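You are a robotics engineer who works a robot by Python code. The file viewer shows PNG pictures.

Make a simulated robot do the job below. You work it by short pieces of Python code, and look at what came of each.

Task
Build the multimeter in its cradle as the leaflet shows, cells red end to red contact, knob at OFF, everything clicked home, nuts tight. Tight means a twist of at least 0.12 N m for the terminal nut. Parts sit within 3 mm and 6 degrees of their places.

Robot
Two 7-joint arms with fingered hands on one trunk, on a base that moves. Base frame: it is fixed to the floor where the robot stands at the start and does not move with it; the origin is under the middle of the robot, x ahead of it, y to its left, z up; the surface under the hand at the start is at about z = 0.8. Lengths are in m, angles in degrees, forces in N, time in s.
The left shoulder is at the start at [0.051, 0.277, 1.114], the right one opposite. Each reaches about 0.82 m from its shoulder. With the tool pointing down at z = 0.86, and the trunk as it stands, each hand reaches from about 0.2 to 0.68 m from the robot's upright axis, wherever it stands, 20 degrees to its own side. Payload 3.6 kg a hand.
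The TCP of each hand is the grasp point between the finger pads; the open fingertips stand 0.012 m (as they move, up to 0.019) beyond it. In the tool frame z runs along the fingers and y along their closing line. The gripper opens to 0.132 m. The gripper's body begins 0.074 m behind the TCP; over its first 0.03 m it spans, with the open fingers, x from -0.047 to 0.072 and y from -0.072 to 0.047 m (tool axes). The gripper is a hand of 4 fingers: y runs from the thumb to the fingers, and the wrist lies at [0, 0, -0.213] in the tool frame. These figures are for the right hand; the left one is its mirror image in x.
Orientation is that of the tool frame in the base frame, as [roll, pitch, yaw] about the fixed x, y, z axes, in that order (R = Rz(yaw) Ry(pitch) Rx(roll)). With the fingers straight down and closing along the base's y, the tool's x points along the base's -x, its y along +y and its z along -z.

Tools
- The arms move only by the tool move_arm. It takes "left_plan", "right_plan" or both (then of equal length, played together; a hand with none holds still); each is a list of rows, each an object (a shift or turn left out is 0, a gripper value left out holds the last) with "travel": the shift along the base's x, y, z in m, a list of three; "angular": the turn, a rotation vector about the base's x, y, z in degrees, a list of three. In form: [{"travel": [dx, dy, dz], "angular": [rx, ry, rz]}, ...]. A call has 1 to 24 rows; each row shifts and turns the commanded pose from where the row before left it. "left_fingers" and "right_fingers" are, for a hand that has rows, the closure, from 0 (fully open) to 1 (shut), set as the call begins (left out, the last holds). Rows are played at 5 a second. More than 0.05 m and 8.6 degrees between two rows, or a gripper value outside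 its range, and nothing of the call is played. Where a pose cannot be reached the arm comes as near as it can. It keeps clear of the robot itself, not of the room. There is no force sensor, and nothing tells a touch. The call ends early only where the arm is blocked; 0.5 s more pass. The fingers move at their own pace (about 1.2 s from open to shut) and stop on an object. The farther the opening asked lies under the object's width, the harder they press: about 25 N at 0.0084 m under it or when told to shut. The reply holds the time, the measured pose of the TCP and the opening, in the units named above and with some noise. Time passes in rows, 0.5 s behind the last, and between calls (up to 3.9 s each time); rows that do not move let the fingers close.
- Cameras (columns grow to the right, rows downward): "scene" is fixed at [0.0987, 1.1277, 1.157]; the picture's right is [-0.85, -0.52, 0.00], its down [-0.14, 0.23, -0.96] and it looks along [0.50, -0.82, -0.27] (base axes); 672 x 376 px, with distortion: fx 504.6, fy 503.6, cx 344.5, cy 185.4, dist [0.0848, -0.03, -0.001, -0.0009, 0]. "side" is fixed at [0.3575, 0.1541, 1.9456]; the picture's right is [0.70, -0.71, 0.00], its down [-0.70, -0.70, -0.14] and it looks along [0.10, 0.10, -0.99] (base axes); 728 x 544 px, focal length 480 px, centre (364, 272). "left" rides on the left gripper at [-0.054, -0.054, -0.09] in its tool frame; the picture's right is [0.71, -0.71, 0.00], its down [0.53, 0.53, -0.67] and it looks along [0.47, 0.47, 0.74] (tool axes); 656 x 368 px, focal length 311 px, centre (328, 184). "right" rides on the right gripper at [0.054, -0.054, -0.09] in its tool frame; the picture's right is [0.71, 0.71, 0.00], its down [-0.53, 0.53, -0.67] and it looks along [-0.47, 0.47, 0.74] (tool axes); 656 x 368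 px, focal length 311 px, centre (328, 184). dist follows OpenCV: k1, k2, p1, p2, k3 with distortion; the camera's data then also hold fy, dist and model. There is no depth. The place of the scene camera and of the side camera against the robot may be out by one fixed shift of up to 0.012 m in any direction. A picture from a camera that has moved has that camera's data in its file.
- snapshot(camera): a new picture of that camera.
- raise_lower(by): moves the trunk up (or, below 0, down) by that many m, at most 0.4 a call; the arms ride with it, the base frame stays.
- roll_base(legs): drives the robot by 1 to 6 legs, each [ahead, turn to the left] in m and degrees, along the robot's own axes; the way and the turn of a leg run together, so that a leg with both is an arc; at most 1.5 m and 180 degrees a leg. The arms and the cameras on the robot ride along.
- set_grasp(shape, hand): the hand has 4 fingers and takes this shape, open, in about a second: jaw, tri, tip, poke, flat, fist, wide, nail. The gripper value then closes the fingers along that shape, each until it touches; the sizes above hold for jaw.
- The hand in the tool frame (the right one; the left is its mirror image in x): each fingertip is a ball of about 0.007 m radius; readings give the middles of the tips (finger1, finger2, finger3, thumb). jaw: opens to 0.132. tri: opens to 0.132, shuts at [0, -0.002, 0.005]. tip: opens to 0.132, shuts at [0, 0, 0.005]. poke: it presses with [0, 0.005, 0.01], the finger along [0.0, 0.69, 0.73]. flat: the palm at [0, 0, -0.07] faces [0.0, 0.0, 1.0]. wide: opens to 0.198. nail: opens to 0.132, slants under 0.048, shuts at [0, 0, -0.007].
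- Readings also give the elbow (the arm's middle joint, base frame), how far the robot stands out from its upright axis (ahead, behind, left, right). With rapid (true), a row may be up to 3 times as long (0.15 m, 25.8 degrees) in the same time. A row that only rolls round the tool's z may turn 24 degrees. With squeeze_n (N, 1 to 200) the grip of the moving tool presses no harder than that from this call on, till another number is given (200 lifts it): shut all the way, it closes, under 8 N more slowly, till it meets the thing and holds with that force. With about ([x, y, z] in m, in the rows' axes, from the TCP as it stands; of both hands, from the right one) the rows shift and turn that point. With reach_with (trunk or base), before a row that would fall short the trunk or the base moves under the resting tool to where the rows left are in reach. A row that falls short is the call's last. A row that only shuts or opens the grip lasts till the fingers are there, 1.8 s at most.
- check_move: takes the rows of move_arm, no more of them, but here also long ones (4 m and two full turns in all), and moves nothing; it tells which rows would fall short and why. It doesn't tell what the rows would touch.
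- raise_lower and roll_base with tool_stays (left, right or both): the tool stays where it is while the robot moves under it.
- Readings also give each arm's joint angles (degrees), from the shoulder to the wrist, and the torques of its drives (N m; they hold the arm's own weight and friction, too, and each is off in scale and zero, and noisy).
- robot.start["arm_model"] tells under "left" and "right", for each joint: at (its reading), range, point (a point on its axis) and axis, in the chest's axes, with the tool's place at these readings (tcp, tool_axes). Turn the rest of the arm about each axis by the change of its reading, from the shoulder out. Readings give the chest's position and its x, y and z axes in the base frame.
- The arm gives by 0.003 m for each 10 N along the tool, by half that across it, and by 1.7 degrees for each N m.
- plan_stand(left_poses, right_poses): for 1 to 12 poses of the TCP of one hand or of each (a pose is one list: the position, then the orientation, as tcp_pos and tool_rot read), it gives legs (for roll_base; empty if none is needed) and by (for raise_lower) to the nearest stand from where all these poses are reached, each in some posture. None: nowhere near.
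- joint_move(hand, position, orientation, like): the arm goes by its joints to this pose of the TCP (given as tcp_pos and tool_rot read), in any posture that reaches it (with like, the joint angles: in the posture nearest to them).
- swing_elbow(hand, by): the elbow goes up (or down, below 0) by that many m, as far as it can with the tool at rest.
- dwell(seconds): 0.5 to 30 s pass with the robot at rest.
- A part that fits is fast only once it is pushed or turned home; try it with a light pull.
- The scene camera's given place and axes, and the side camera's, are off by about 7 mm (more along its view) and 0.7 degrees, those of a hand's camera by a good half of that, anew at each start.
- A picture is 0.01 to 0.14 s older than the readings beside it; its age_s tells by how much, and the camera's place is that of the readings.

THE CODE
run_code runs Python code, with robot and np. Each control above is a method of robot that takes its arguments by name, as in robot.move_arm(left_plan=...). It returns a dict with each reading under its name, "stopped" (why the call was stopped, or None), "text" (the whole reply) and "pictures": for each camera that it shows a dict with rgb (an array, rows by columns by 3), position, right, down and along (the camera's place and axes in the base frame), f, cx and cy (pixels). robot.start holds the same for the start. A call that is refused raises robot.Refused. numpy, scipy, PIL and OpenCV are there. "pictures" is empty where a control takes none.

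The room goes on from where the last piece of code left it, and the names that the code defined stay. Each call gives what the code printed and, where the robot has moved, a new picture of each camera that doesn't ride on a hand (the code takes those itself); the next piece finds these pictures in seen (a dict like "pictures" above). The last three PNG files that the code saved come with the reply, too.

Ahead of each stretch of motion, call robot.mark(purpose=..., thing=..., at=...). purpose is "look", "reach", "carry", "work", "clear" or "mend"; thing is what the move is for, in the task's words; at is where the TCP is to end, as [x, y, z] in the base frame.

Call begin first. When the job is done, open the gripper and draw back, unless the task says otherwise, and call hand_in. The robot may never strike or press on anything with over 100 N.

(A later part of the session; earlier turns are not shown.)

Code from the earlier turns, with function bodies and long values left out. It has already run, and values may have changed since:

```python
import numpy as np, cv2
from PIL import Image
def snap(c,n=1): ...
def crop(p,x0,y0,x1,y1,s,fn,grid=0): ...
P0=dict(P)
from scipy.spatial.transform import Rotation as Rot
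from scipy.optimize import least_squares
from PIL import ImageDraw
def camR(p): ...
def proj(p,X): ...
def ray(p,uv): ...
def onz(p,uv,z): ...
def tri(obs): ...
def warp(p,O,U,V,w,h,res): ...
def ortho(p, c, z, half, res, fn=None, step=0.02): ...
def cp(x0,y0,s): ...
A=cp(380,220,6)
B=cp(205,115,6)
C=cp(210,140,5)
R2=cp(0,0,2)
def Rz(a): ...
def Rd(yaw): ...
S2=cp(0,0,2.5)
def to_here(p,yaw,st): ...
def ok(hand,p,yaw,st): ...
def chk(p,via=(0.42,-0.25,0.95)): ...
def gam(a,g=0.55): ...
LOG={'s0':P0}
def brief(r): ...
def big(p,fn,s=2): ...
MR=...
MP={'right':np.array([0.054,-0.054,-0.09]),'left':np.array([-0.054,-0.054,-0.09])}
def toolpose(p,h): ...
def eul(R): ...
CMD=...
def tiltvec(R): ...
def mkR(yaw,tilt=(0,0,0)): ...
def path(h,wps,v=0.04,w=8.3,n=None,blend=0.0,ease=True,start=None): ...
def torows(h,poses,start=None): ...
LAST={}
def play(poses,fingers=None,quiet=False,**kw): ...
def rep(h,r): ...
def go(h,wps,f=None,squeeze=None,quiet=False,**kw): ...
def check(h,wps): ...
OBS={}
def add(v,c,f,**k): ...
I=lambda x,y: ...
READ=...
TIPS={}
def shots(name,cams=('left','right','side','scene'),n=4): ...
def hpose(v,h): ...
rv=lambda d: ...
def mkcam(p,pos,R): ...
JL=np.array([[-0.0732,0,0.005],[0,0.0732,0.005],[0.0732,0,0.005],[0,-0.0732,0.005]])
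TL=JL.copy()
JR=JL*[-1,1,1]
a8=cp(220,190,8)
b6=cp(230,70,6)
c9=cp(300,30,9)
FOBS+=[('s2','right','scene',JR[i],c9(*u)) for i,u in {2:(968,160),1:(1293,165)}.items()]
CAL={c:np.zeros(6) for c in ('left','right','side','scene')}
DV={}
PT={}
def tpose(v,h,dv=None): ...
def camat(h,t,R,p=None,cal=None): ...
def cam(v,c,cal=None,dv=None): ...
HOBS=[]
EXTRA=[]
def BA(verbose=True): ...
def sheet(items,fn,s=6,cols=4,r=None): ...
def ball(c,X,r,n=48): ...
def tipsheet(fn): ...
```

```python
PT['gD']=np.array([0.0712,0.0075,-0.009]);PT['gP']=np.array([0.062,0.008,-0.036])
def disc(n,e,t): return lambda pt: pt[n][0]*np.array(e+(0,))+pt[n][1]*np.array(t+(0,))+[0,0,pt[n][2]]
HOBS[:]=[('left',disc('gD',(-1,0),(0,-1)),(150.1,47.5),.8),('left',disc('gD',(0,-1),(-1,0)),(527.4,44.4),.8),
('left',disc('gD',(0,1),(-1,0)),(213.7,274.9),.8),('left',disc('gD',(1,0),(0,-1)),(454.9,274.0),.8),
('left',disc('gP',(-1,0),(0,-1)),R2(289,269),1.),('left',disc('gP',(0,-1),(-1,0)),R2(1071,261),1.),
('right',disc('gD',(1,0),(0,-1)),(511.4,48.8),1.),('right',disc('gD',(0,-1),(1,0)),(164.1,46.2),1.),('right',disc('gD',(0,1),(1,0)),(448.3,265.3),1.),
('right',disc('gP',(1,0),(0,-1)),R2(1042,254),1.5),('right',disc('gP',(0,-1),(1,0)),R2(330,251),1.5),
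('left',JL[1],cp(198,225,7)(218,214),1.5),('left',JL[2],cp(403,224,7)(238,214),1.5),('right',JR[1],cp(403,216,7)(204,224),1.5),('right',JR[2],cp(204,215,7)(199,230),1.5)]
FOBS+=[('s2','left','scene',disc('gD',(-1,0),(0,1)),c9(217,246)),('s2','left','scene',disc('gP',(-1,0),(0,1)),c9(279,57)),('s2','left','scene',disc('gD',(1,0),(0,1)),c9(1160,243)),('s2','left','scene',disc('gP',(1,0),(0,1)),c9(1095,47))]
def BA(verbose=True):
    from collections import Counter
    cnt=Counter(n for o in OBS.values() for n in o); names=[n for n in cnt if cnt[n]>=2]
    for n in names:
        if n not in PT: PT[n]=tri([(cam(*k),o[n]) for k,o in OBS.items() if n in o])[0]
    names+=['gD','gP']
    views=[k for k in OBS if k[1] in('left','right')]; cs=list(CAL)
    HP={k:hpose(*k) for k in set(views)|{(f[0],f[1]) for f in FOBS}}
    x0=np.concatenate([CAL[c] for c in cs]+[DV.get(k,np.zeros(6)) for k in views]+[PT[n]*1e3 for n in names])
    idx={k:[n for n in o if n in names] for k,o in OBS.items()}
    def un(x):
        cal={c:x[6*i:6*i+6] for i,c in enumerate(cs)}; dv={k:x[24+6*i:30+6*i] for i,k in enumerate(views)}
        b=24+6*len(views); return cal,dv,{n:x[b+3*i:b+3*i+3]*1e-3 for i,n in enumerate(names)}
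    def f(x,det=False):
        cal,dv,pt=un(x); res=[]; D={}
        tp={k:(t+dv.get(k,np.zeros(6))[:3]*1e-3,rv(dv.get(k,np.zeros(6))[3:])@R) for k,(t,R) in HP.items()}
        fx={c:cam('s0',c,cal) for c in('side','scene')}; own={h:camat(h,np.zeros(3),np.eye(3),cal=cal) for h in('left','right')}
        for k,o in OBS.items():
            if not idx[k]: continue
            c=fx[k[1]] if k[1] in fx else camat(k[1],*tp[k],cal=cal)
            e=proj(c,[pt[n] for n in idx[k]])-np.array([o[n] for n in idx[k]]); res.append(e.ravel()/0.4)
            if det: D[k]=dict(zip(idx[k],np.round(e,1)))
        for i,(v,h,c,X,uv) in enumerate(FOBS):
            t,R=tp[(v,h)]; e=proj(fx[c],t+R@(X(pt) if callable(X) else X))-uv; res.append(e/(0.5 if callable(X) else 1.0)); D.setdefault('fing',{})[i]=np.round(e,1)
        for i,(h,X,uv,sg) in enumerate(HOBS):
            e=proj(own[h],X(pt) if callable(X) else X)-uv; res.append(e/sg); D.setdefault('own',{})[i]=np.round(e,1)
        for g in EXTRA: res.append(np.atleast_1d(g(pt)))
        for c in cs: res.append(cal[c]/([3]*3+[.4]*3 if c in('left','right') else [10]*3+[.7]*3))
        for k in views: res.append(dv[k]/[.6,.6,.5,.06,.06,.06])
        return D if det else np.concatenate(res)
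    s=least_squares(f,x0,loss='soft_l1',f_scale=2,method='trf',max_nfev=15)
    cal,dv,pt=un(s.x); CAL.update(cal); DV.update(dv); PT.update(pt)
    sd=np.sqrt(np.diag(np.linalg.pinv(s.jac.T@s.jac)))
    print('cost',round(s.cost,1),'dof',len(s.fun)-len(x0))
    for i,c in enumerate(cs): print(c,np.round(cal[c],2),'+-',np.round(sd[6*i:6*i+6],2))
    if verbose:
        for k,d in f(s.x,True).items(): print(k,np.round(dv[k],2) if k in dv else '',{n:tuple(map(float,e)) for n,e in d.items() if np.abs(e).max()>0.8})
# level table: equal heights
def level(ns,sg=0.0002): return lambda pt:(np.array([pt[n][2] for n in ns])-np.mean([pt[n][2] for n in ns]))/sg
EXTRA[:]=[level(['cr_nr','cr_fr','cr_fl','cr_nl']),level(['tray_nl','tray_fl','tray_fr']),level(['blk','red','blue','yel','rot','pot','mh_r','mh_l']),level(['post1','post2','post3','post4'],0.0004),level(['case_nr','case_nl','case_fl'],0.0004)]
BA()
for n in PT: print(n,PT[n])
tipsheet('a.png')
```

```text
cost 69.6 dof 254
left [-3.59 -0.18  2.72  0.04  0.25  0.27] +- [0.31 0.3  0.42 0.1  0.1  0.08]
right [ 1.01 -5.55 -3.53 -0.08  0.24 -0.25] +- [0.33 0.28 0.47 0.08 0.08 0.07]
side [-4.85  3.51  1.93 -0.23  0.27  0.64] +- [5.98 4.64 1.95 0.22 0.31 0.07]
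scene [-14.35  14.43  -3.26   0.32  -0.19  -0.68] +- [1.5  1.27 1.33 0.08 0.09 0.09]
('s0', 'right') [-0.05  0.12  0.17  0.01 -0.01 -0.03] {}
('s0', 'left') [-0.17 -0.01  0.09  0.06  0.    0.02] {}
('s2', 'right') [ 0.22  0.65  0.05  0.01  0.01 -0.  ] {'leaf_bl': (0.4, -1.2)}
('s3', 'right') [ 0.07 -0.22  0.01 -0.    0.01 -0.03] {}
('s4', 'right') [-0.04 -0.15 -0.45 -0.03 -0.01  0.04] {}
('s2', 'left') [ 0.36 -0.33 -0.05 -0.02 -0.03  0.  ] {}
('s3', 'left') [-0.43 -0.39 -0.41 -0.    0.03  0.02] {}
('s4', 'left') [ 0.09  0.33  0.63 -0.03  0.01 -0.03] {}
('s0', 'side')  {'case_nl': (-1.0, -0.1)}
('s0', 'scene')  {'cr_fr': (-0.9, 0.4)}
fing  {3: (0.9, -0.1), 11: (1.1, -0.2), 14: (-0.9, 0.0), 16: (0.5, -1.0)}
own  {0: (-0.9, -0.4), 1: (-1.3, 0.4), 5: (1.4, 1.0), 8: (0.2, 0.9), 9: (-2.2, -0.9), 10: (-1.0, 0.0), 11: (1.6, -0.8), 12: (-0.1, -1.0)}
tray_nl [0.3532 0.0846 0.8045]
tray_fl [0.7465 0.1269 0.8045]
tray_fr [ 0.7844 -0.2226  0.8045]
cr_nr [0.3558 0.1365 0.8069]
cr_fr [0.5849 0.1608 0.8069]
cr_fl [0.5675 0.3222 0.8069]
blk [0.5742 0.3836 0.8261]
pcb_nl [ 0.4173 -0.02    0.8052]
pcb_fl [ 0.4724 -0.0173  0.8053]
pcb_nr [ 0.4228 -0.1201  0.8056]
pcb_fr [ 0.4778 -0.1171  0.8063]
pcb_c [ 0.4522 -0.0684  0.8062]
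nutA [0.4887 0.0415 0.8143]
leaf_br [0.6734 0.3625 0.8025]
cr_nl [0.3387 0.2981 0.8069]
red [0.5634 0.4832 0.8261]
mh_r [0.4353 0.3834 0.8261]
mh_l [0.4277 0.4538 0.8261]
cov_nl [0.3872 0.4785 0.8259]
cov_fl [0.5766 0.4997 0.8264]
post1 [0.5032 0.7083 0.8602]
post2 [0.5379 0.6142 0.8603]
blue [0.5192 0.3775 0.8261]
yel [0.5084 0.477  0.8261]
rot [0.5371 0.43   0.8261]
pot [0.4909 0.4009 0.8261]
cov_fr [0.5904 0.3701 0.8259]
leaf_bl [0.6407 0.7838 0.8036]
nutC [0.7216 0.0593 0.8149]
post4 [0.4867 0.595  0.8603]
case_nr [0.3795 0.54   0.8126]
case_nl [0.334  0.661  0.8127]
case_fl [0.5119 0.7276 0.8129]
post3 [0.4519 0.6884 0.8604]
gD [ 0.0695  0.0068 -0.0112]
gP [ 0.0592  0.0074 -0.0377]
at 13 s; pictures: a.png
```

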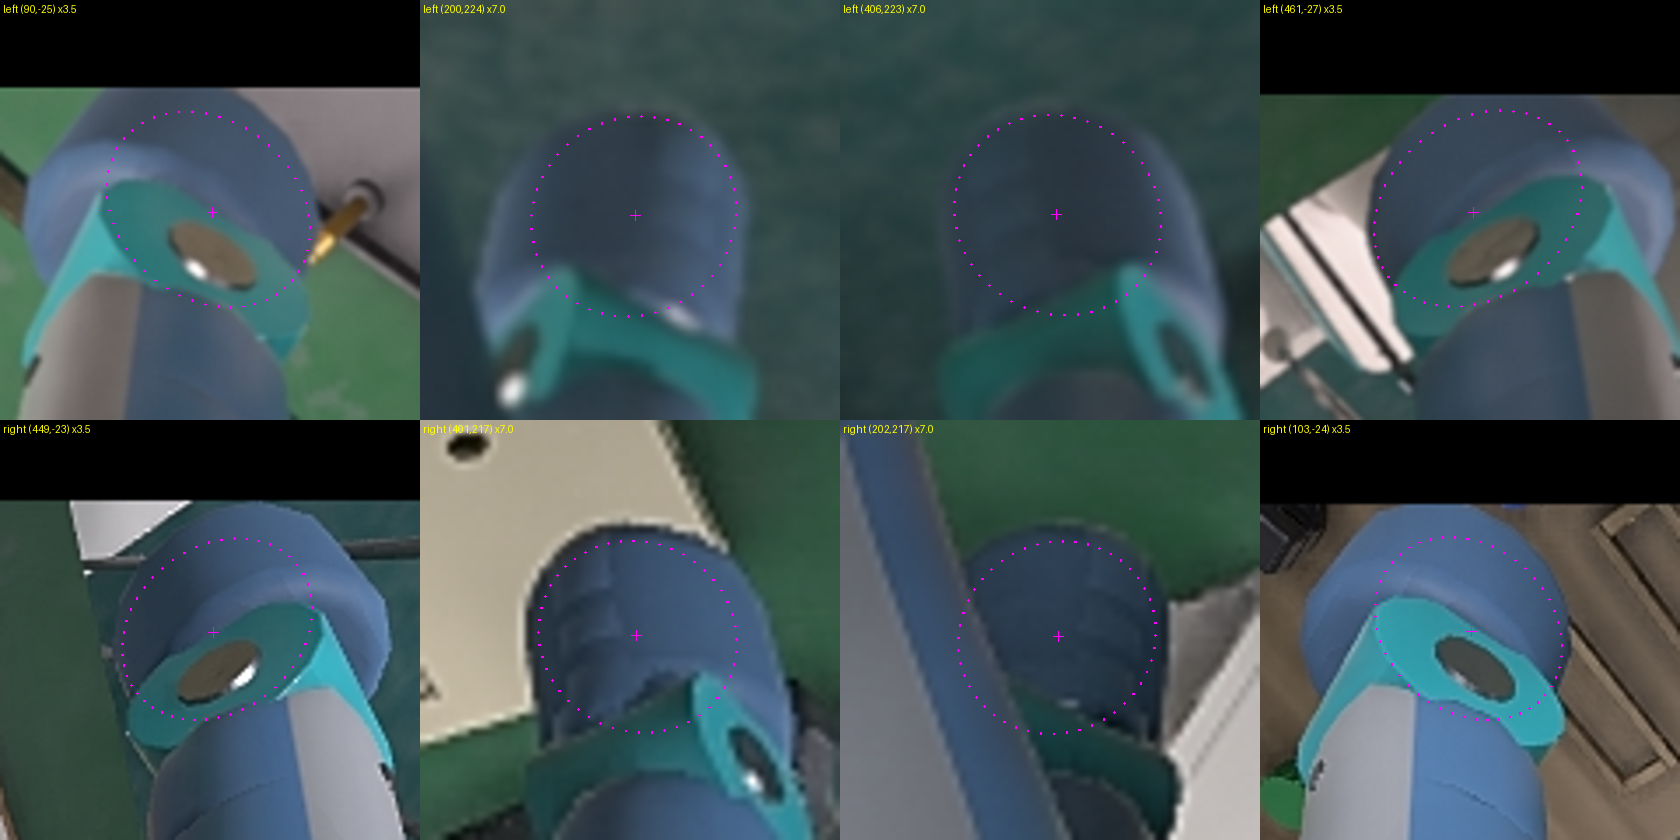

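```python
def around(c,X,w,marks=(),lab=''):
    u=proj(c,X); return (c,(int(u[0])-w,int(u[1])-w,int(u[0])+w,int(u[1])+w),[proj(c,m) for m in marks],lab)
cc=np.mean([PT[n] for n in('cr_nr','cr_fr','cr_fl','cr_nl')],0)
ang=np.degrees(np.arctan2(*((PT['cr_fr']-PT['cr_nr'])+(PT['cr_fl']-PT['cr_nl']))[[1,0]])); print(cc,ang,np.degrees(np.arctan2(*((PT['cr_fl']-PT['cr_fr'])+(PT['cr_nl']-PT['cr_nr']))[[1,0]]))-90)
CR=[cc[:2].copy(),ang]
def W(u,w,z,F=None):
    F=F or CR; u,w,z=np.broadcast_arrays(u,w,z); a=np.radians(F[1])
    return np.stack([F[0][0]+u*np.cos(a)-w*np.sin(a),F[0][1]+u*np.sin(a)+w*np.cos(a),z+0.0],-1)
def loc(X,F=None):
    F=F or CR; X=np.asarray(X,float); return (X-np.r_[F[0],0])@Rz(F[1])
it=[]
for v in('s2','s3','s4'):
    c=cam(v,'right')
    for u,w in[(0.097,-0.06),(0.097,0.055),(-0.097,0.066),(-0.097,-0.066)]:
        it.append(around(c,W(u,w,0.808),24,lab=v))
sheet(it,'a.png',s=8)
```

```text
[0.4617 0.2294 0.8069] 6.039669266784255 6.082593462437174
at 13 s; pictures: a.png
```

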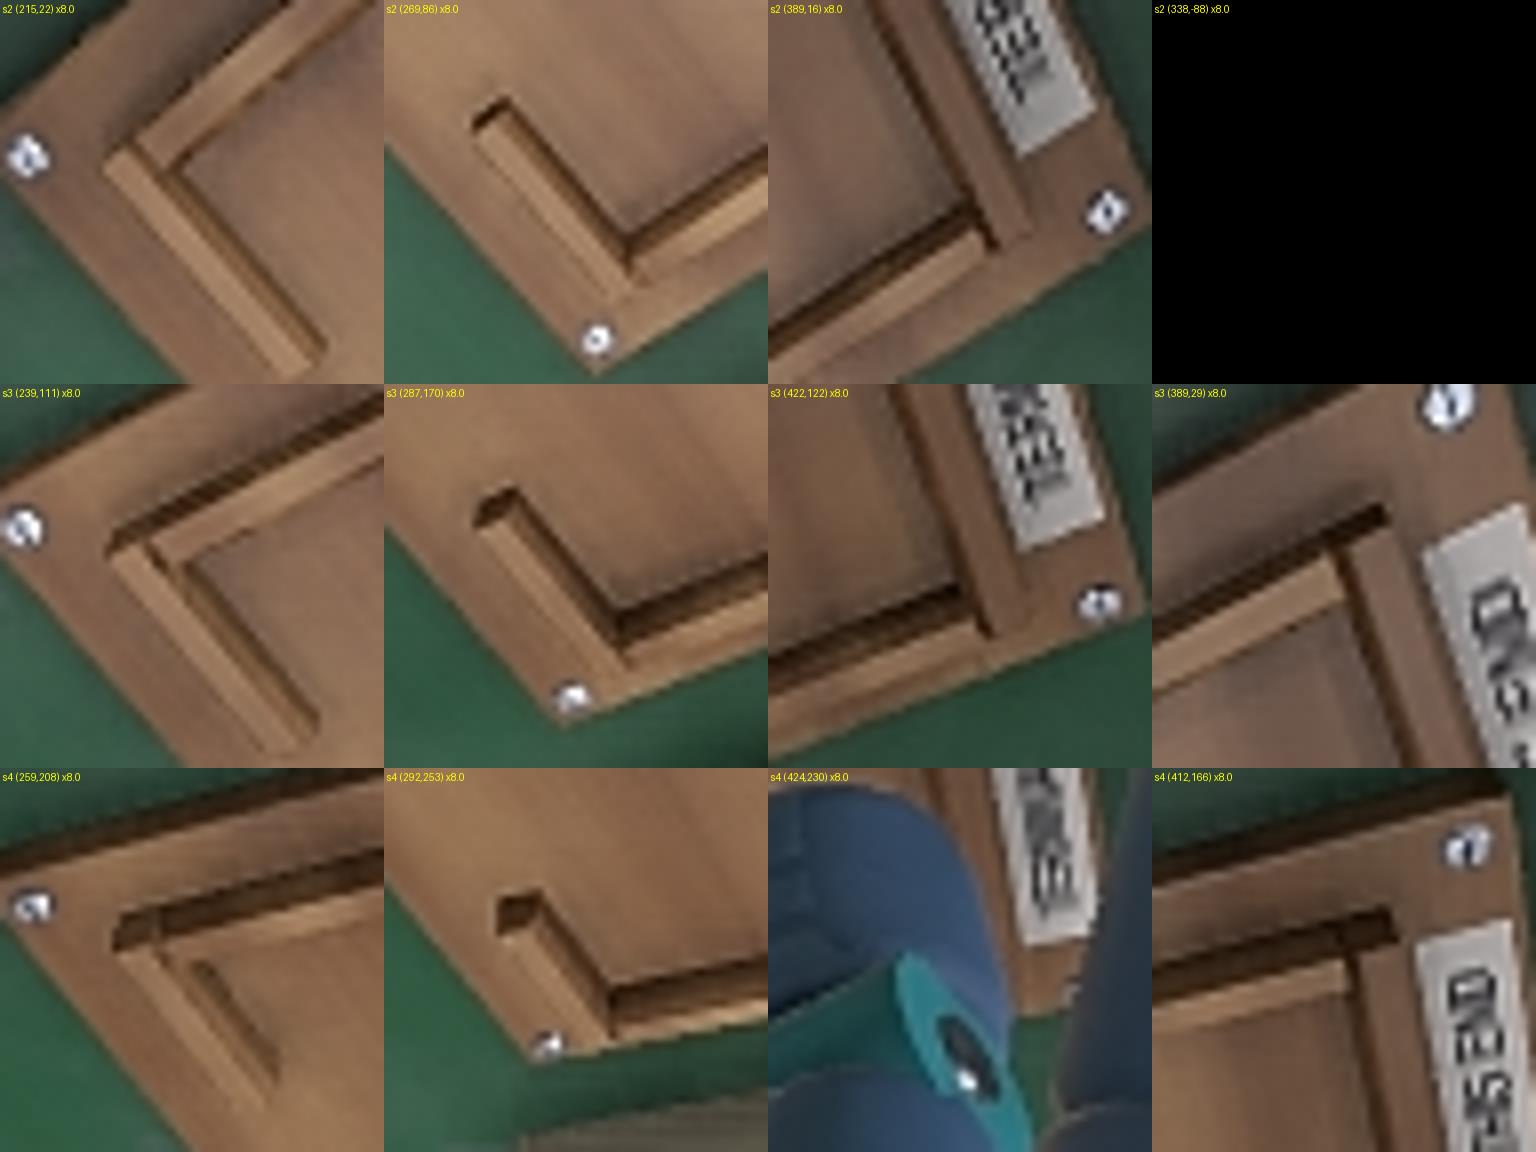

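```python
c2,c3,c4=[cam(v,'right') for v in('s2','s3','s4')]
for n,o in dict(bi=[(c2,cp(269,86,8)(119,98)),(c3,cp(287,170,8)(129,102)),(c4,cp(292,253,8)(157,121))],
 to=[(c2,cp(269,86,8)(89,130)),(c3,cp(287,170,8)(89,144)),(c4,cp(292,253,8)(113,168))],
 bo=[(c2,cp(269,86,8)(93,114)),(c3,cp(287,170,8)(96,120)),(c4,cp(292,253,8)(115,131))],
 ti=[(c3,cp(287,170,8)(119,130)),(c4,cp(292,253,8)(149,154))],
 nrt=[(c3,cp(389,29,8)(237,139)),(c4,cp(412,166,8)(246,172))],nrb=[(c3,cp(389,29,8)(231,119)),(c4,cp(412,166,8)(237,140))],
 fli=[(c2,cp(269,86,8)(244,236)),(c3,cp(287,170,8)(236,228)),(c4,cp(292,253,8)(226,218))],
 nli=[(c2,cp(389,16,8)(200,200)),(c3,cp(422,122,8)(190,198))]).items():
    X,e=tri(o); print(n,loc(X),e)
cs0=(PT['case_nr']+PT['case_fl'])/2
ca=np.degrees(np.arctan2(*(PT['case_fl']-PT['case_nl'])[[1,0]])); print(cs0,ca)
r=go('left',[((cs0[0]+0.0005,cs0[1]+0.0008,0.86),200.5),((cs0[0]+0.0005,cs0[1]+0.0008,0.834),200.5)],v=0.025,blend=0.02)
S=shots('s5')
big(S['left'],'l.png'); crop(S['scene'],200,220,420,360,6,'a.png')
```

```text
bi [0.0968 0.0306 0.8058] [array([ 0.3, -0.2]), array([0., 0.]), array([-0.3,  0.1])]
to [0.1035 0.0294 0.8143] [array([-0.6,  0.3]), array([ 0.2, -0. ]), array([ 0.4, -0.2])]
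bo [0.1039 0.0303 0.8063] [array([-0.2,  0.3]), array([-0.2, -0.3]), array([0.5, 0. ])]
ti [0.0978 0.0301 0.8128] [array([ 0.2, -0.1]), array([-0.2,  0.1])]
nrt [-0.1036 -0.0731  0.8124] [array([-0.,  0.]), array([ 0., -0.])]
nrb [-0.1041 -0.0732  0.8061] [array([-0.1,  0.1]), array([ 0.1, -0. ])]
fli [0.0966 0.067  0.8052] [array([-0.1,  0.1]), array([-0.2, -0. ]), array([ 0.3, -0.1])]
nli [-0.0965  0.0662  0.8068] [array([-0.2,  0.2]), array([ 0.3, -0.1])]
[0.4457 0.6338 0.8128] 20.536894204971496
t 14.2 left cmd [0.4462 0.6346 0.834 ] 200.5 read-cmd mm [-1.1  0.2  1.6] rot [-179.8, 0.2, -159.4] open 0.1319 q [60.0, 63.7, -66.5, 95.1, -98.8, 79.1, -42.0]
at 14 s; pictures: scene, side, l.png, a.png
```

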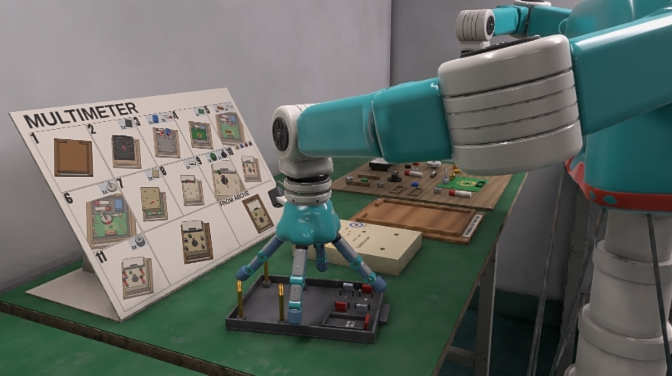

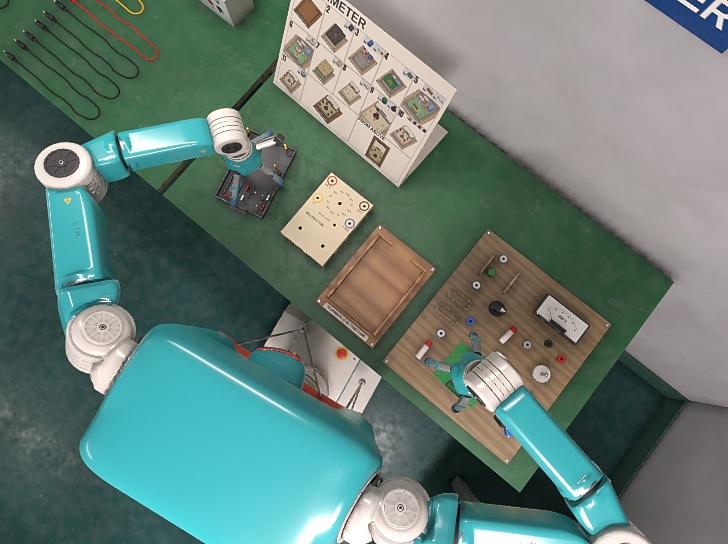

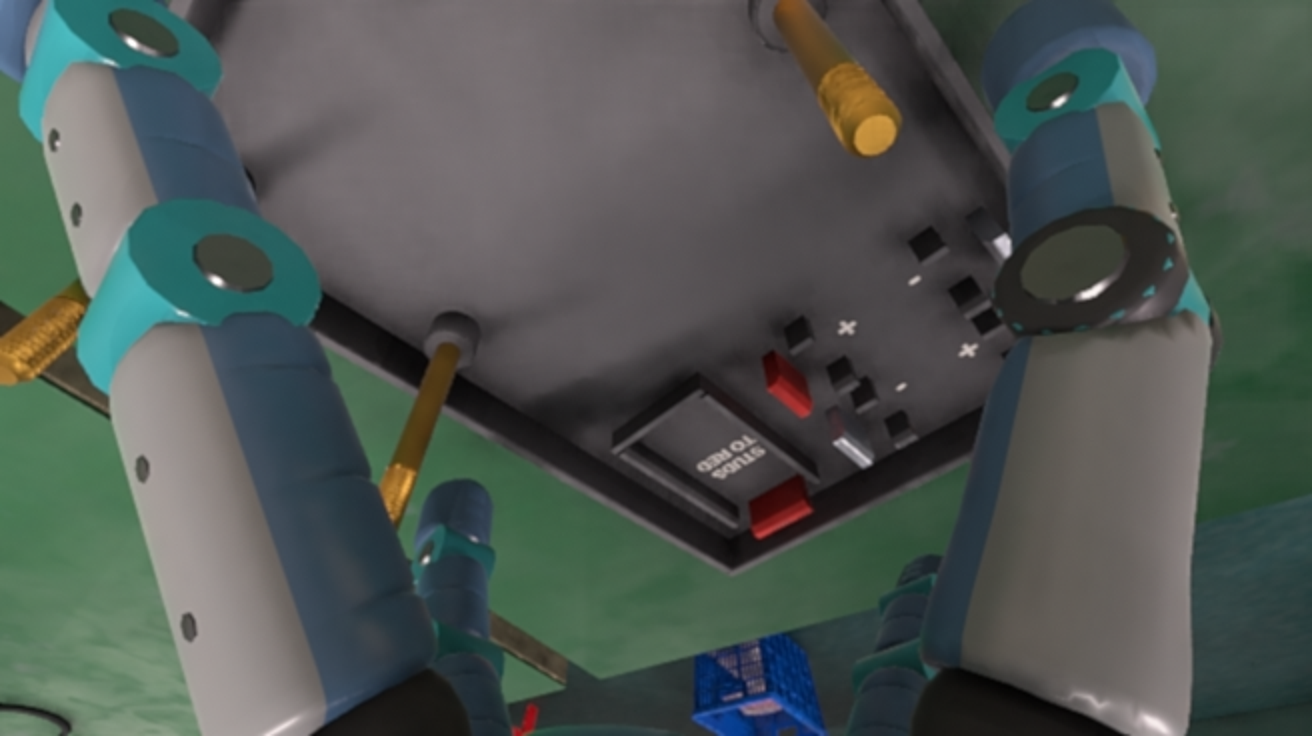

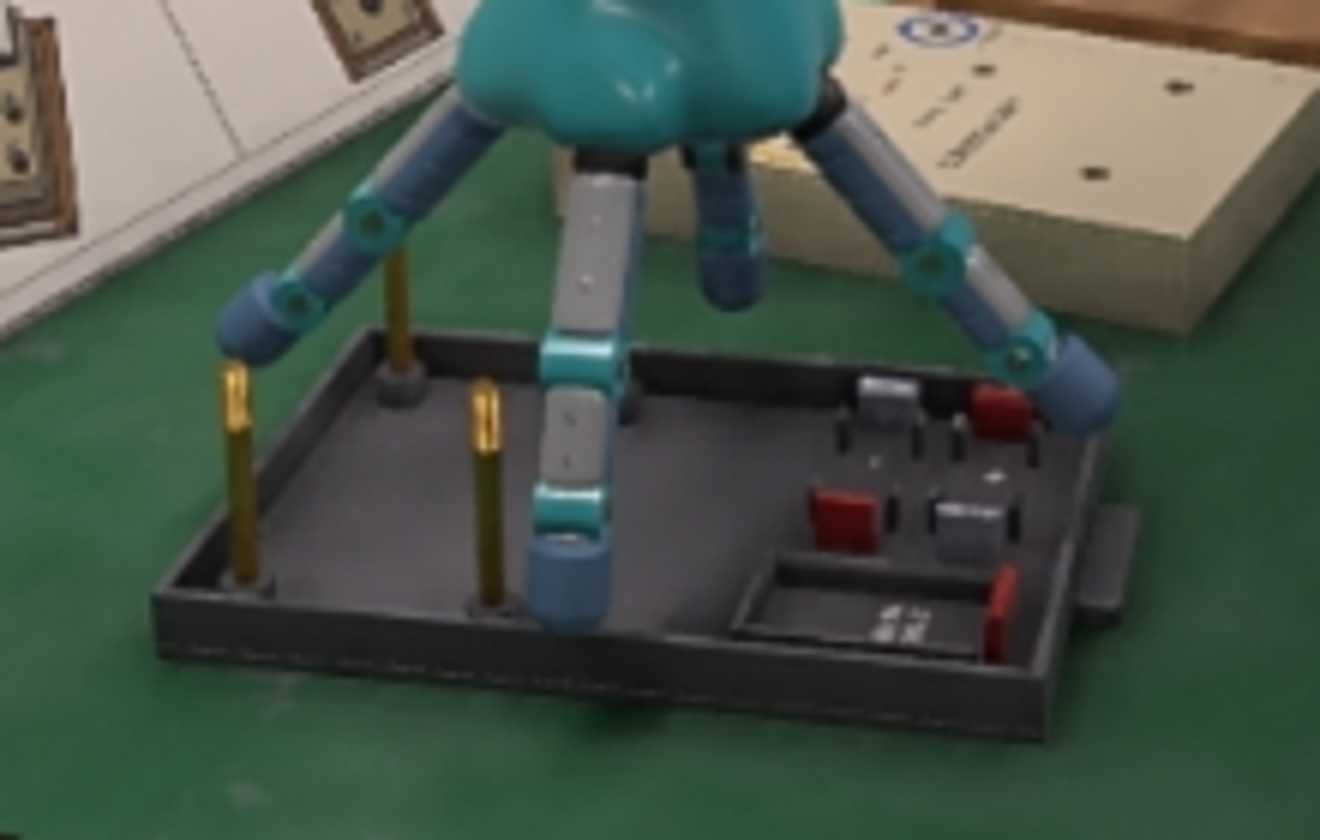

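```python
from scipy.ndimage import map_coordinates, gaussian_filter1d
def feat(p,kind):
    a=p['rgb'].astype(float)
    if kind=='green': return a[...,1]-(a[...,0]+a[...,2])/2
    if kind=='red': return a[...,0]-(a[...,1]+a[...,2])/2
    if kind=='blue': return a[...,2]-(a[...,0]+a[...,1])/2
    if kind=='warm': return a[...,0]-a[...,2]
    if kind=='yellow': return (a[...,0]+a[...,1])/2-a[...,2]
    if kind=='gray': return a.mean(2)
    if kind in 'RGB': return a[...,'RGB'.index(kind)]
def snapedge(c,Xs,Ns,kind,sign,rng=0.003,minc=0.0):
    """Xs 3D points on the edge, Ns 3D outward normals; sign +1 if the feature rises outward. returns image points and offsets"""
    F=feat(c,kind); s=np.linspace(-rng,rng,81); U=[];O=[];K=[]
    for i,(X,N) in enumerate(zip(Xs,np.broadcast_to(Ns,np.shape(Xs)))):
        uv=proj(c,X+s[:,None]*N)
        if uv[:,0].min()<1 or uv[:,1].min()<1 or uv[:,0].max()>F.shape[1]-2 or uv[:,1].max()>F.shape[0]-2: continue
        px=np.linalg.norm(uv[-1]-uv[0])/80
        v=map_coordinates(F,[uv[:,1],uv[:,0]],order=1)
        g=gaussian_filter1d(v,0.7/px,order=1,mode='nearest')/px*(sign if sign else 1)
        if not sign: g=np.abs(g)
        k=np.argmax(g)
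        if k in(0,80) or g[k]<minc: continue
        d=(g[k-1]-g[k+1])/(2*(g[k-1]-2*g[k]+g[k+1])); o=s[k]+d*(s[1]-s[0])
        U.append(proj(c,X+o*N));O.append(o);K.append(i)
    return np.array(U),np.array(O),np.array(K,int)
CF=[cs0[:2].copy(),ca]
def seg(a,b,n=20): return np.linspace(a,b,n)
def show(c,marks,fn,s=2,box=None):
    box=box or (0,0,c['rgb'].shape[1],c['rgb'].shape[0]); sheet([(c,box,marks,'')],fn,s=s)
for v in ('s4','s5'):
    c=cam(v,'left'); z=0.8127; M=[]; R=Rz(CF[1])
    E={'s4':[((-.09,.065),(.085,.065),(0,1)),((-.09,-.065),(0.01,-.065),(0,-1)),((-.095,.06),(-.095,.03),(-1,0)),((-.095,-.06),(-.095,-.03),(-1,0)),((.095,.06),(.095,.02),(1,0))],
       's5':[((-.09,.065),(.01,.065),(0,1)),((-.015,-.065),(0.008,-.065),(0,-1)),((-.095,.06),(-.095,.0),(-1,0))]}[v]
    for a,b,n in E:
        Xs=seg(W(*a,z,CF),W(*b,z,CF)); U,O,K=snapedge(c,Xs,R@np.r_[n,0],'green',1,0.004,1.5); M.append(U)
        print(v,a,b,np.round(np.median(O)*1e3,2),np.round(O*1e3,1))
    show(c,[m for m in M if len(m)>1],v+'.png')
t,R=tpose('s5','left'); print(loc(t,CF),eul(R))
```

```text
s4 (-0.09, 0.065) (0.085, 0.065) 0.87 [1.5 1.1 1.3 1.2 1.5 1.2 1.2 1.1 1.  0.9 0.8 0.7 0.6 0.5 0.6 0.4 0.3 0.4 0.1]
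s4 (-0.09, -0.065) (0.01, -0.065) 0.4 [0.1 0.3 0.3 0.5 0.3 0.4 0.4 0.3 0.4 0.4 0.4 0.4 0.4 0.4 0.6 0.6 0.7 0.6 0.6 0.6]
s4 (-0.095, 0.06) (-0.095, 0.03) 1.41 [1.2 1.5 1.5 1.4 1.5 1.2 1.2 1.4 1.5 1.3 1.4 1.3 1.5 1.6 1.4 1.5 1.6 1.5 1.4 1.4]
s4 (-0.095, -0.06) (-0.095, -0.03) 1.8 [2.  1.9 1.8 1.9 1.9 1.6 1.8 1.8 1.7 1.9 1.9 1.7 1.9 1.8 1.6 1.6 1.8 1.8 1.7 1.7]
s4 (0.095, 0.06) (0.095, 0.02) 0.16 [0.3 0.3 0.3 0.3 0.3 0.2 0.2 0.3 0.2 0.1 0.2 0.1 0.1 0.2 0.1 0.1 0.1 0.1 0.1 0.1]
s5 (-0.09, 0.065) (0.01, 0.065) 1.54 [1.8 1.8 1.9 1.9 1.7 1.7 1.7 1.9 1.7 1.5 1.5 1.5 1.3 1.3 1.2 1.2 1.  1.2 1.2 1.2]
s5 (-0.015, -0.065) (0.008, -0.065) 1.37 [1.  1.4 2.8 1.1 1.1 1.1 1.3 1.3 1.3 1.4 1.3 1.4 1.5 1.4 1.4 1.5 1.3 1.5 1.5 1.4]
s5 (-0.095, 0.06) (-0.095, 0.0) 3.06 [3.  3.1 3.  3.1 3.1 2.9 3.  3.1 3.  3.  3.1 3.1 3.1 3.2 3.2 3.1 3.  3.1 3.2 3.1]
[-0.0004  0.0008  0.8357] [-179.7706    0.2447 -159.4322]
at 14 s; pictures: s4.png, s5.png
```

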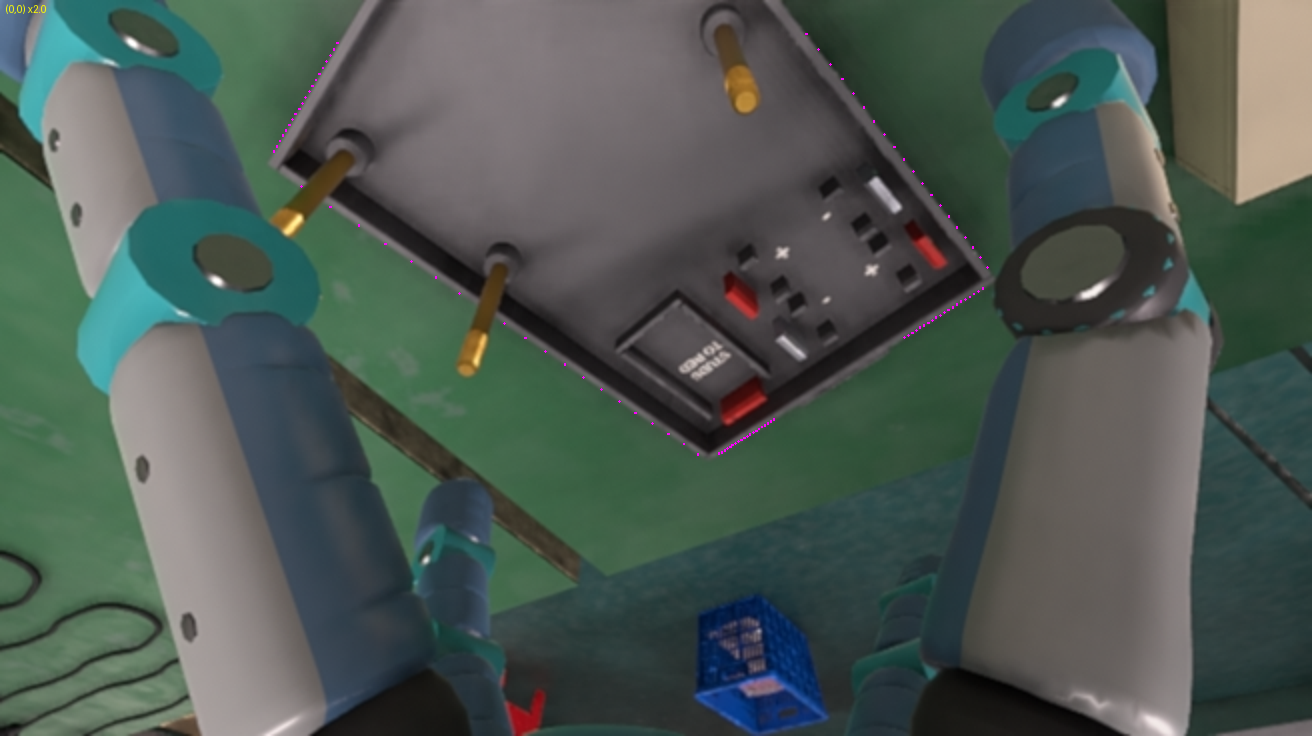

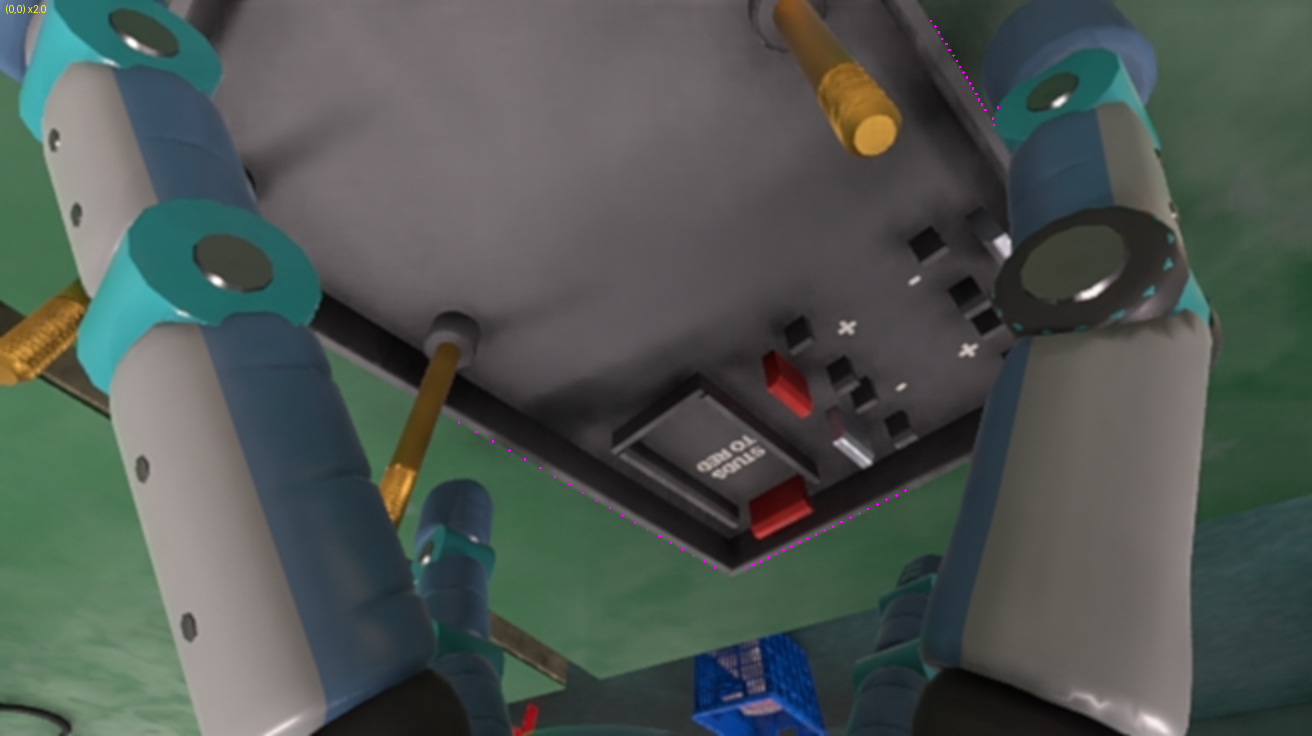

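```python
def fitobj(views,x0,edges=(),points=(),tilt=False,its=3,rng=0.003,prior=None,fn=None,verbose=True):
    """x=(x,y,z,yaw[,rx,ry]); edges: (view idx,a,b,n,kind,sign[,npts]) in object frame; points: (view idx,X,uv)"""
    x=np.r_[x0,0,0][:6].astype(float); sc=np.array([1e-3]*3+[1]*3)
    def T(x): return x[:3],rv([x[4],x[5],0])@Rz(x[3])
    for it in range(its):
        t,R=T(x); D=[]
        for e in edges:
            vi,a,b,n,kind,sign=e[:6]; Xo=seg(a,b,e[6] if len(e)>6 else 20)
            U,O,K=snapedge(views[vi],Xo@R.T+t,R@np.array(n,float),kind,sign,rng if it<its-1 else max(0.0015,rng/2),1.0)
            if len(K): D.append((vi,np.array(a,float),np.array(b,float),U))
        def f(y,det=False):
            t,R=T(np.r_[y,x[len(y):]/sc[len(y):]]*sc); res=[]
            for vi,a,b,U in D:
                pa,pb=proj(views[vi],np.array([a,b])@R.T+t); d=(pb-pa)/np.linalg.norm(pb-pa)
                res.append(((U-pa)@[d[1],-d[0]])/0.4*min(1,np.sqrt(6/len(U))))
            for vi,X,uv in points: res.append((proj(views[vi],R@np.array(X,float)+t)-uv)/0.4)
            if det: return res
            if prior is not None: res.append((y-(np.r_[x0,0,0][:6]/sc)[:len(y)])/np.array(prior)[:len(y)])
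            return np.concatenate(res)
        k=6 if tilt else 4
        s=least_squares(f,(x/sc)[:k],loss='soft_l1',f_scale=0.7); x[:k]=s.x*sc[:k]
    if verbose:
        print('fit',x[:3],np.round(x[3:],2),'sd',np.round(np.sqrt(np.diag(np.linalg.pinv(s.jac.T@s.jac))),2),'res px',[np.round(r_*0.4,1).tolist() if len(r_)==2 else round(float(np.median(r_))*.4,2) for r_ in f(s.x,True)])
    if fn:
        t,R=T(x); it=[]
        for vi,c in enumerate(views):
            M=[proj(c,seg(e[1],e[2],30)@R.T+t) for e in edges if e[0]==vi]+[proj(c,R@np.array(p[1],float)+t) for p in points if p[0]==vi]
            it.append((c,(0,0,c['rgb'].shape[1],c['rgb'].shape[0]),M,''))
        sheet(it,fn,s=2,cols=1)
    return x
E5=[(0,(-.09,.065,0),(.01,.065,0),(0,1,0),'green',1),(0,(-.012,-.065,0),(0.008,-.065,0),(0,-1,0),'green',1),(0,(-.095,.06,0),(-.095,.0,0),(-1,0,0),'green',1)]
x=fitobj([cam('s5','left')],[*CF[0],0.8145,CF[1]],E5)
E4=[(0,(-.09,.065,0),(.085,.065,0),(0,1,0),'green',1),(0,(-.09,-.065,0),(0.01,-.065,0),(0,-1,0),'green',1),(0,(-.095,.06,0),(-.095,.03,0),(-1,0,0),'green',1),(0,(-.095,-.06,0),(-.095,-.03,0),(-1,0,0),'green',1),(0,(.095,.06,0),(.095,.02,0),(1,0,0),'green',1)]
x4=fitobj([cam('s4','left')],[*CF[0],0.8145,CF[1]],E4)
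t,R=tpose('s5','left'); print('case in tool frame',R.T@(x[:3]-t), t-CMD['left'][0])
for hgt in (0.045,0.046,0.047,0.048): print(hgt,loc(onz(cam('s5','left'),R2(875,134),x[2]+hgt),[x[:2],x[3]]),loc(onz(cam('s4','left'),R2(745,99),x4[2]+hgt),[x4[:2],x4[3]]),loc(onz(cam('s4','left'),R2(468,368),x4[2]+hgt),[x4[:2],x4[3]]))
```

```text
fit [0.4453 0.6325 0.8148] [20.05  0.    0.  ] sd [0.35 0.15 0.18 0.23] res px [0.0, 0.0, -0.02]
fit [0.4457 0.6332 0.8143] [20.3  0.   0. ] sd [0.07 0.09 0.12 0.08] res px [0.09, -0.02, 0.03, -0.02, -0.02]
case in tool frame [ 0.0005 -0.0018  0.0209] [-0.0012 -0.0002  0.0017]
0.045 [ 0.0246 -0.0501  0.8598] [ 0.0249 -0.0499  0.8593] [0.0244 0.0507 0.8593]
0.046 [ 0.0252 -0.0501  0.8608] [ 0.0252 -0.0501  0.8603] [0.0247 0.0498 0.8603]
0.047 [ 0.0257 -0.0502  0.8618] [ 0.0255 -0.0502  0.8613] [0.0251 0.0489 0.8613]
0.048 [ 0.0262 -0.0502  0.8628] [ 0.0259 -0.0504  0.8623] [0.0254 0.048  0.8623]
at 14 s; pictures: none, as the robot has not moved
```

```python
p=CMD['left'][0]+R@np.array([0.0005,-0.0018,0]); 
robot.mark(purpose='reach',thing='case back',at=[float(p[0]),float(p[1]),0.8146])
r=go('left',[((p[0],p[1],0.828),200.3),((p[0],p[1],0.8146),200.3)],v=0.006)
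def grip(h,f,squeeze=None,n=1):
    ex={} if squeeze is None else {'squeeze_n':squeeze}
    r=play({h:[tuple(CMD[h])]*n},{h:f},**ex); print('tips',r[h+'_fingertips']); return r
S=shots('s6',('left','scene'))
x=fitobj([cam('s6','left')],[*x[:3],20.2],E5); t,R=tpose('s6','left'); print('case in tool frame',R.T@(x[:3]-t))
big(S['left'],'l.png'); crop(S['scene'],200,220,420,360,6,'a.png')
```

```text
t 15.5 left cmd [0.4464 0.6327 0.8146] 200.3 read-cmd mm [ 0.8 -1.4  1.1] rot [-179.9, 0.2, -159.4] open 0.1315 q [58.7, 62.1, -67.3, 93.7, -100.5, 77.4, -41.9]
fit [0.4459 0.6319 0.8142] [20.  0.  0.] sd [0.5  0.2  0.21 0.3 ] res px [0.02, 0.03, -0.04]
case in tool frame [0.0002 0.0009 0.0015]
at 16 s; pictures: scene, side, l.png, a.png
```

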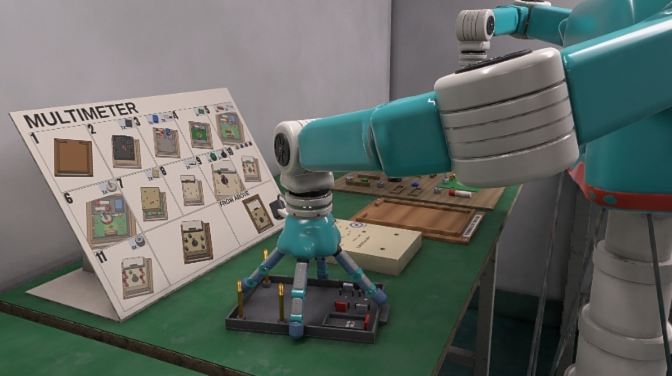

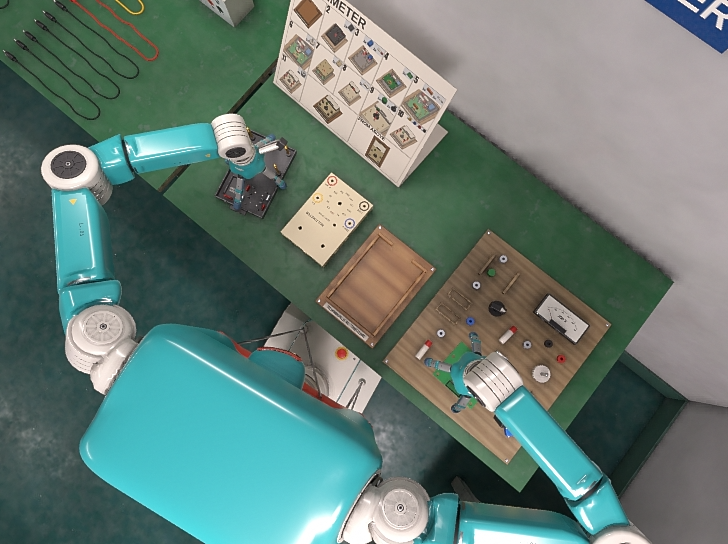

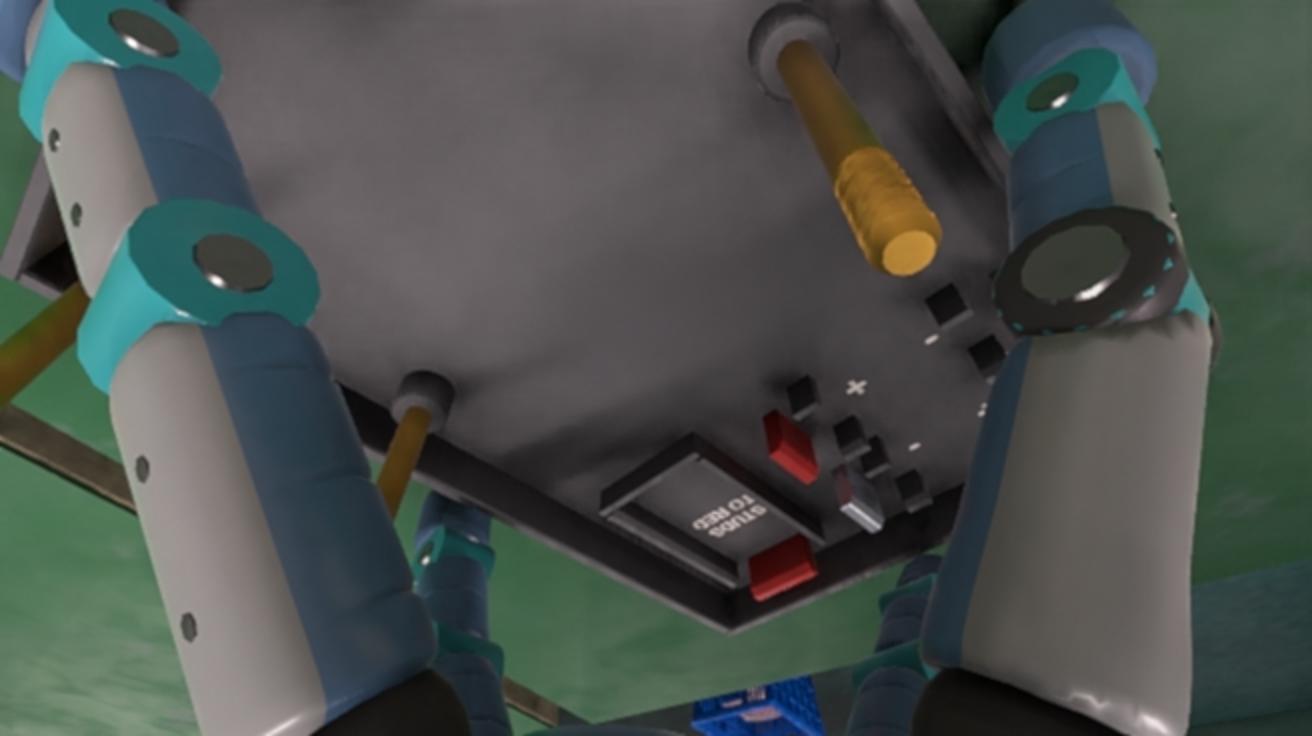

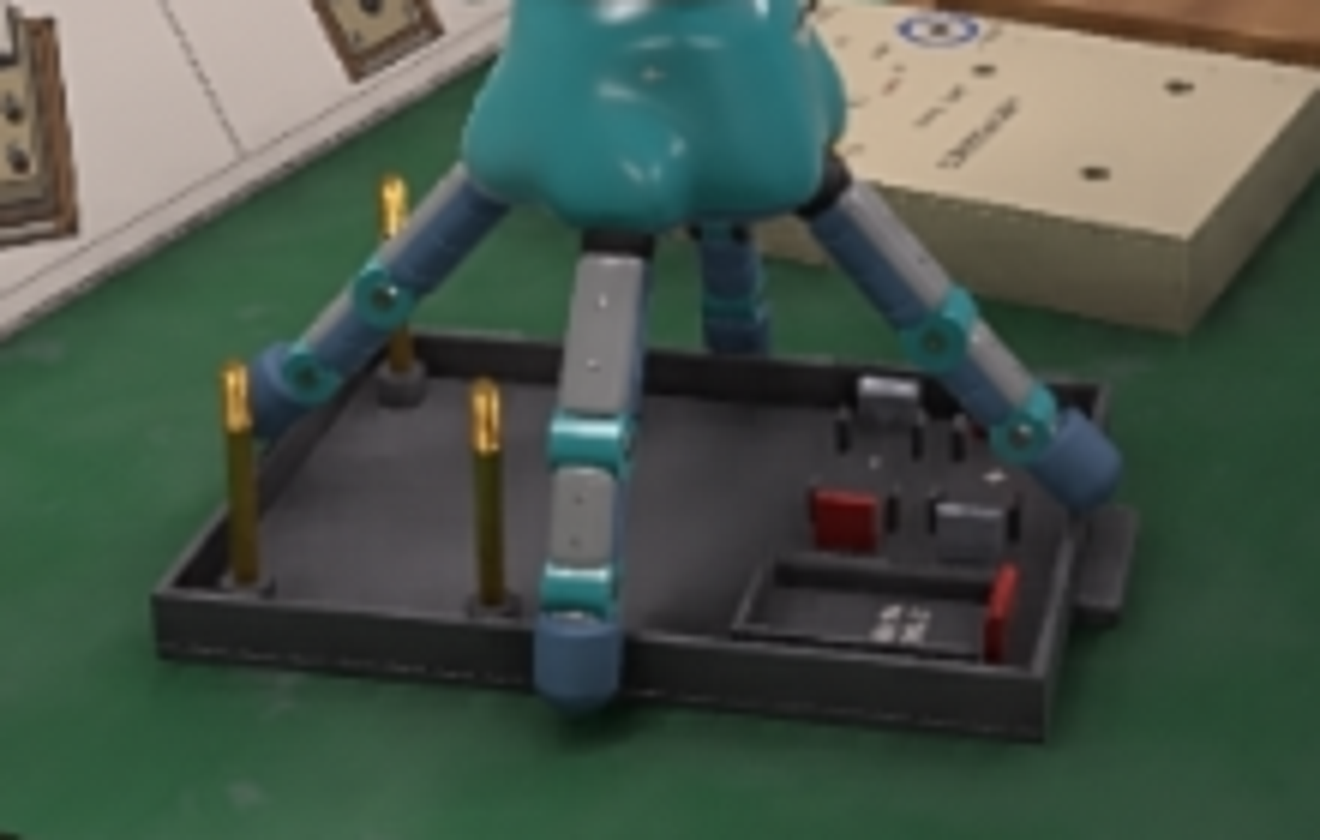

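```python
r=grip('left',1.0,20)
robot.mark(purpose='carry',thing='case back',at=[0.4617,0.2294,0.823])
p=CMD['left'][0]
r=go('left',[((p[0],p[1],0.84),200.3)],v=0.01); print(r['left_fingertips'])
S=shots('s7',('left','scene'))
E7=[(0,(-.09,.065,0),(-.02,.065,0),(0,1,0),'green',1),(0,(-.095,.06,0),(-.095,.02,0),(-1,0,0),'green',1),(0,(0.003,-.065,0),(0.014,-.065,0),(0,-1,0),'green',1)]
x=fitobj([cam('s7','left')],[x[0],x[1],x[2]+0.0255,20.2],E7); t,R=tpose('s7','left'); print('case in tool frame',R.T@(x[:3]-t))
big(S['left'],'l.png'); crop(S['scene'],200,220,420,360,6,'a.png')
```

```text
t 16.6 left cmd [0.4464 0.6327 0.8146] 200.3 read-cmd mm [ 0.7 -1.5  1.6] rot [-179.8, 0.0, -159.4] open 0.1278 q [58.7, 62.0, -67.3, 93.6, -100.2, 77.5, -42.1]
tips [[-0.0859, -0.0005, -0.0008], [0.0004, 0.069, 0.0061], [0.0857, -0.0001, -0.0006], [0.0004, -0.0691, 0.0063]]
t 17.8 left cmd [0.4464 0.6327 0.84  ] 200.3 read-cmd mm [-0.2 -0.3  2.7] rot [-179.8, 0.2, -159.4] open 0.1277 q [60.6, 63.7, -66.1, 95.5, -98.5, 79.9, -41.5]
[[-0.0853, 0.0005, 0.0], [0.0004, 0.069, 0.0061], [0.084, -0.0009, 0.0007], [0.0004, -0.0691, 0.0063]]
fit [0.4485 0.6329 0.84  ] [20.96  0.    0.  ] sd [0.69 0.24 0.29 0.35] res px [-0.01, -0.04, -0.01]
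case in tool frame [-0.0028  0.0002  0.0021]
at 18 s; pictures: scene, side, l.png, a.png
```

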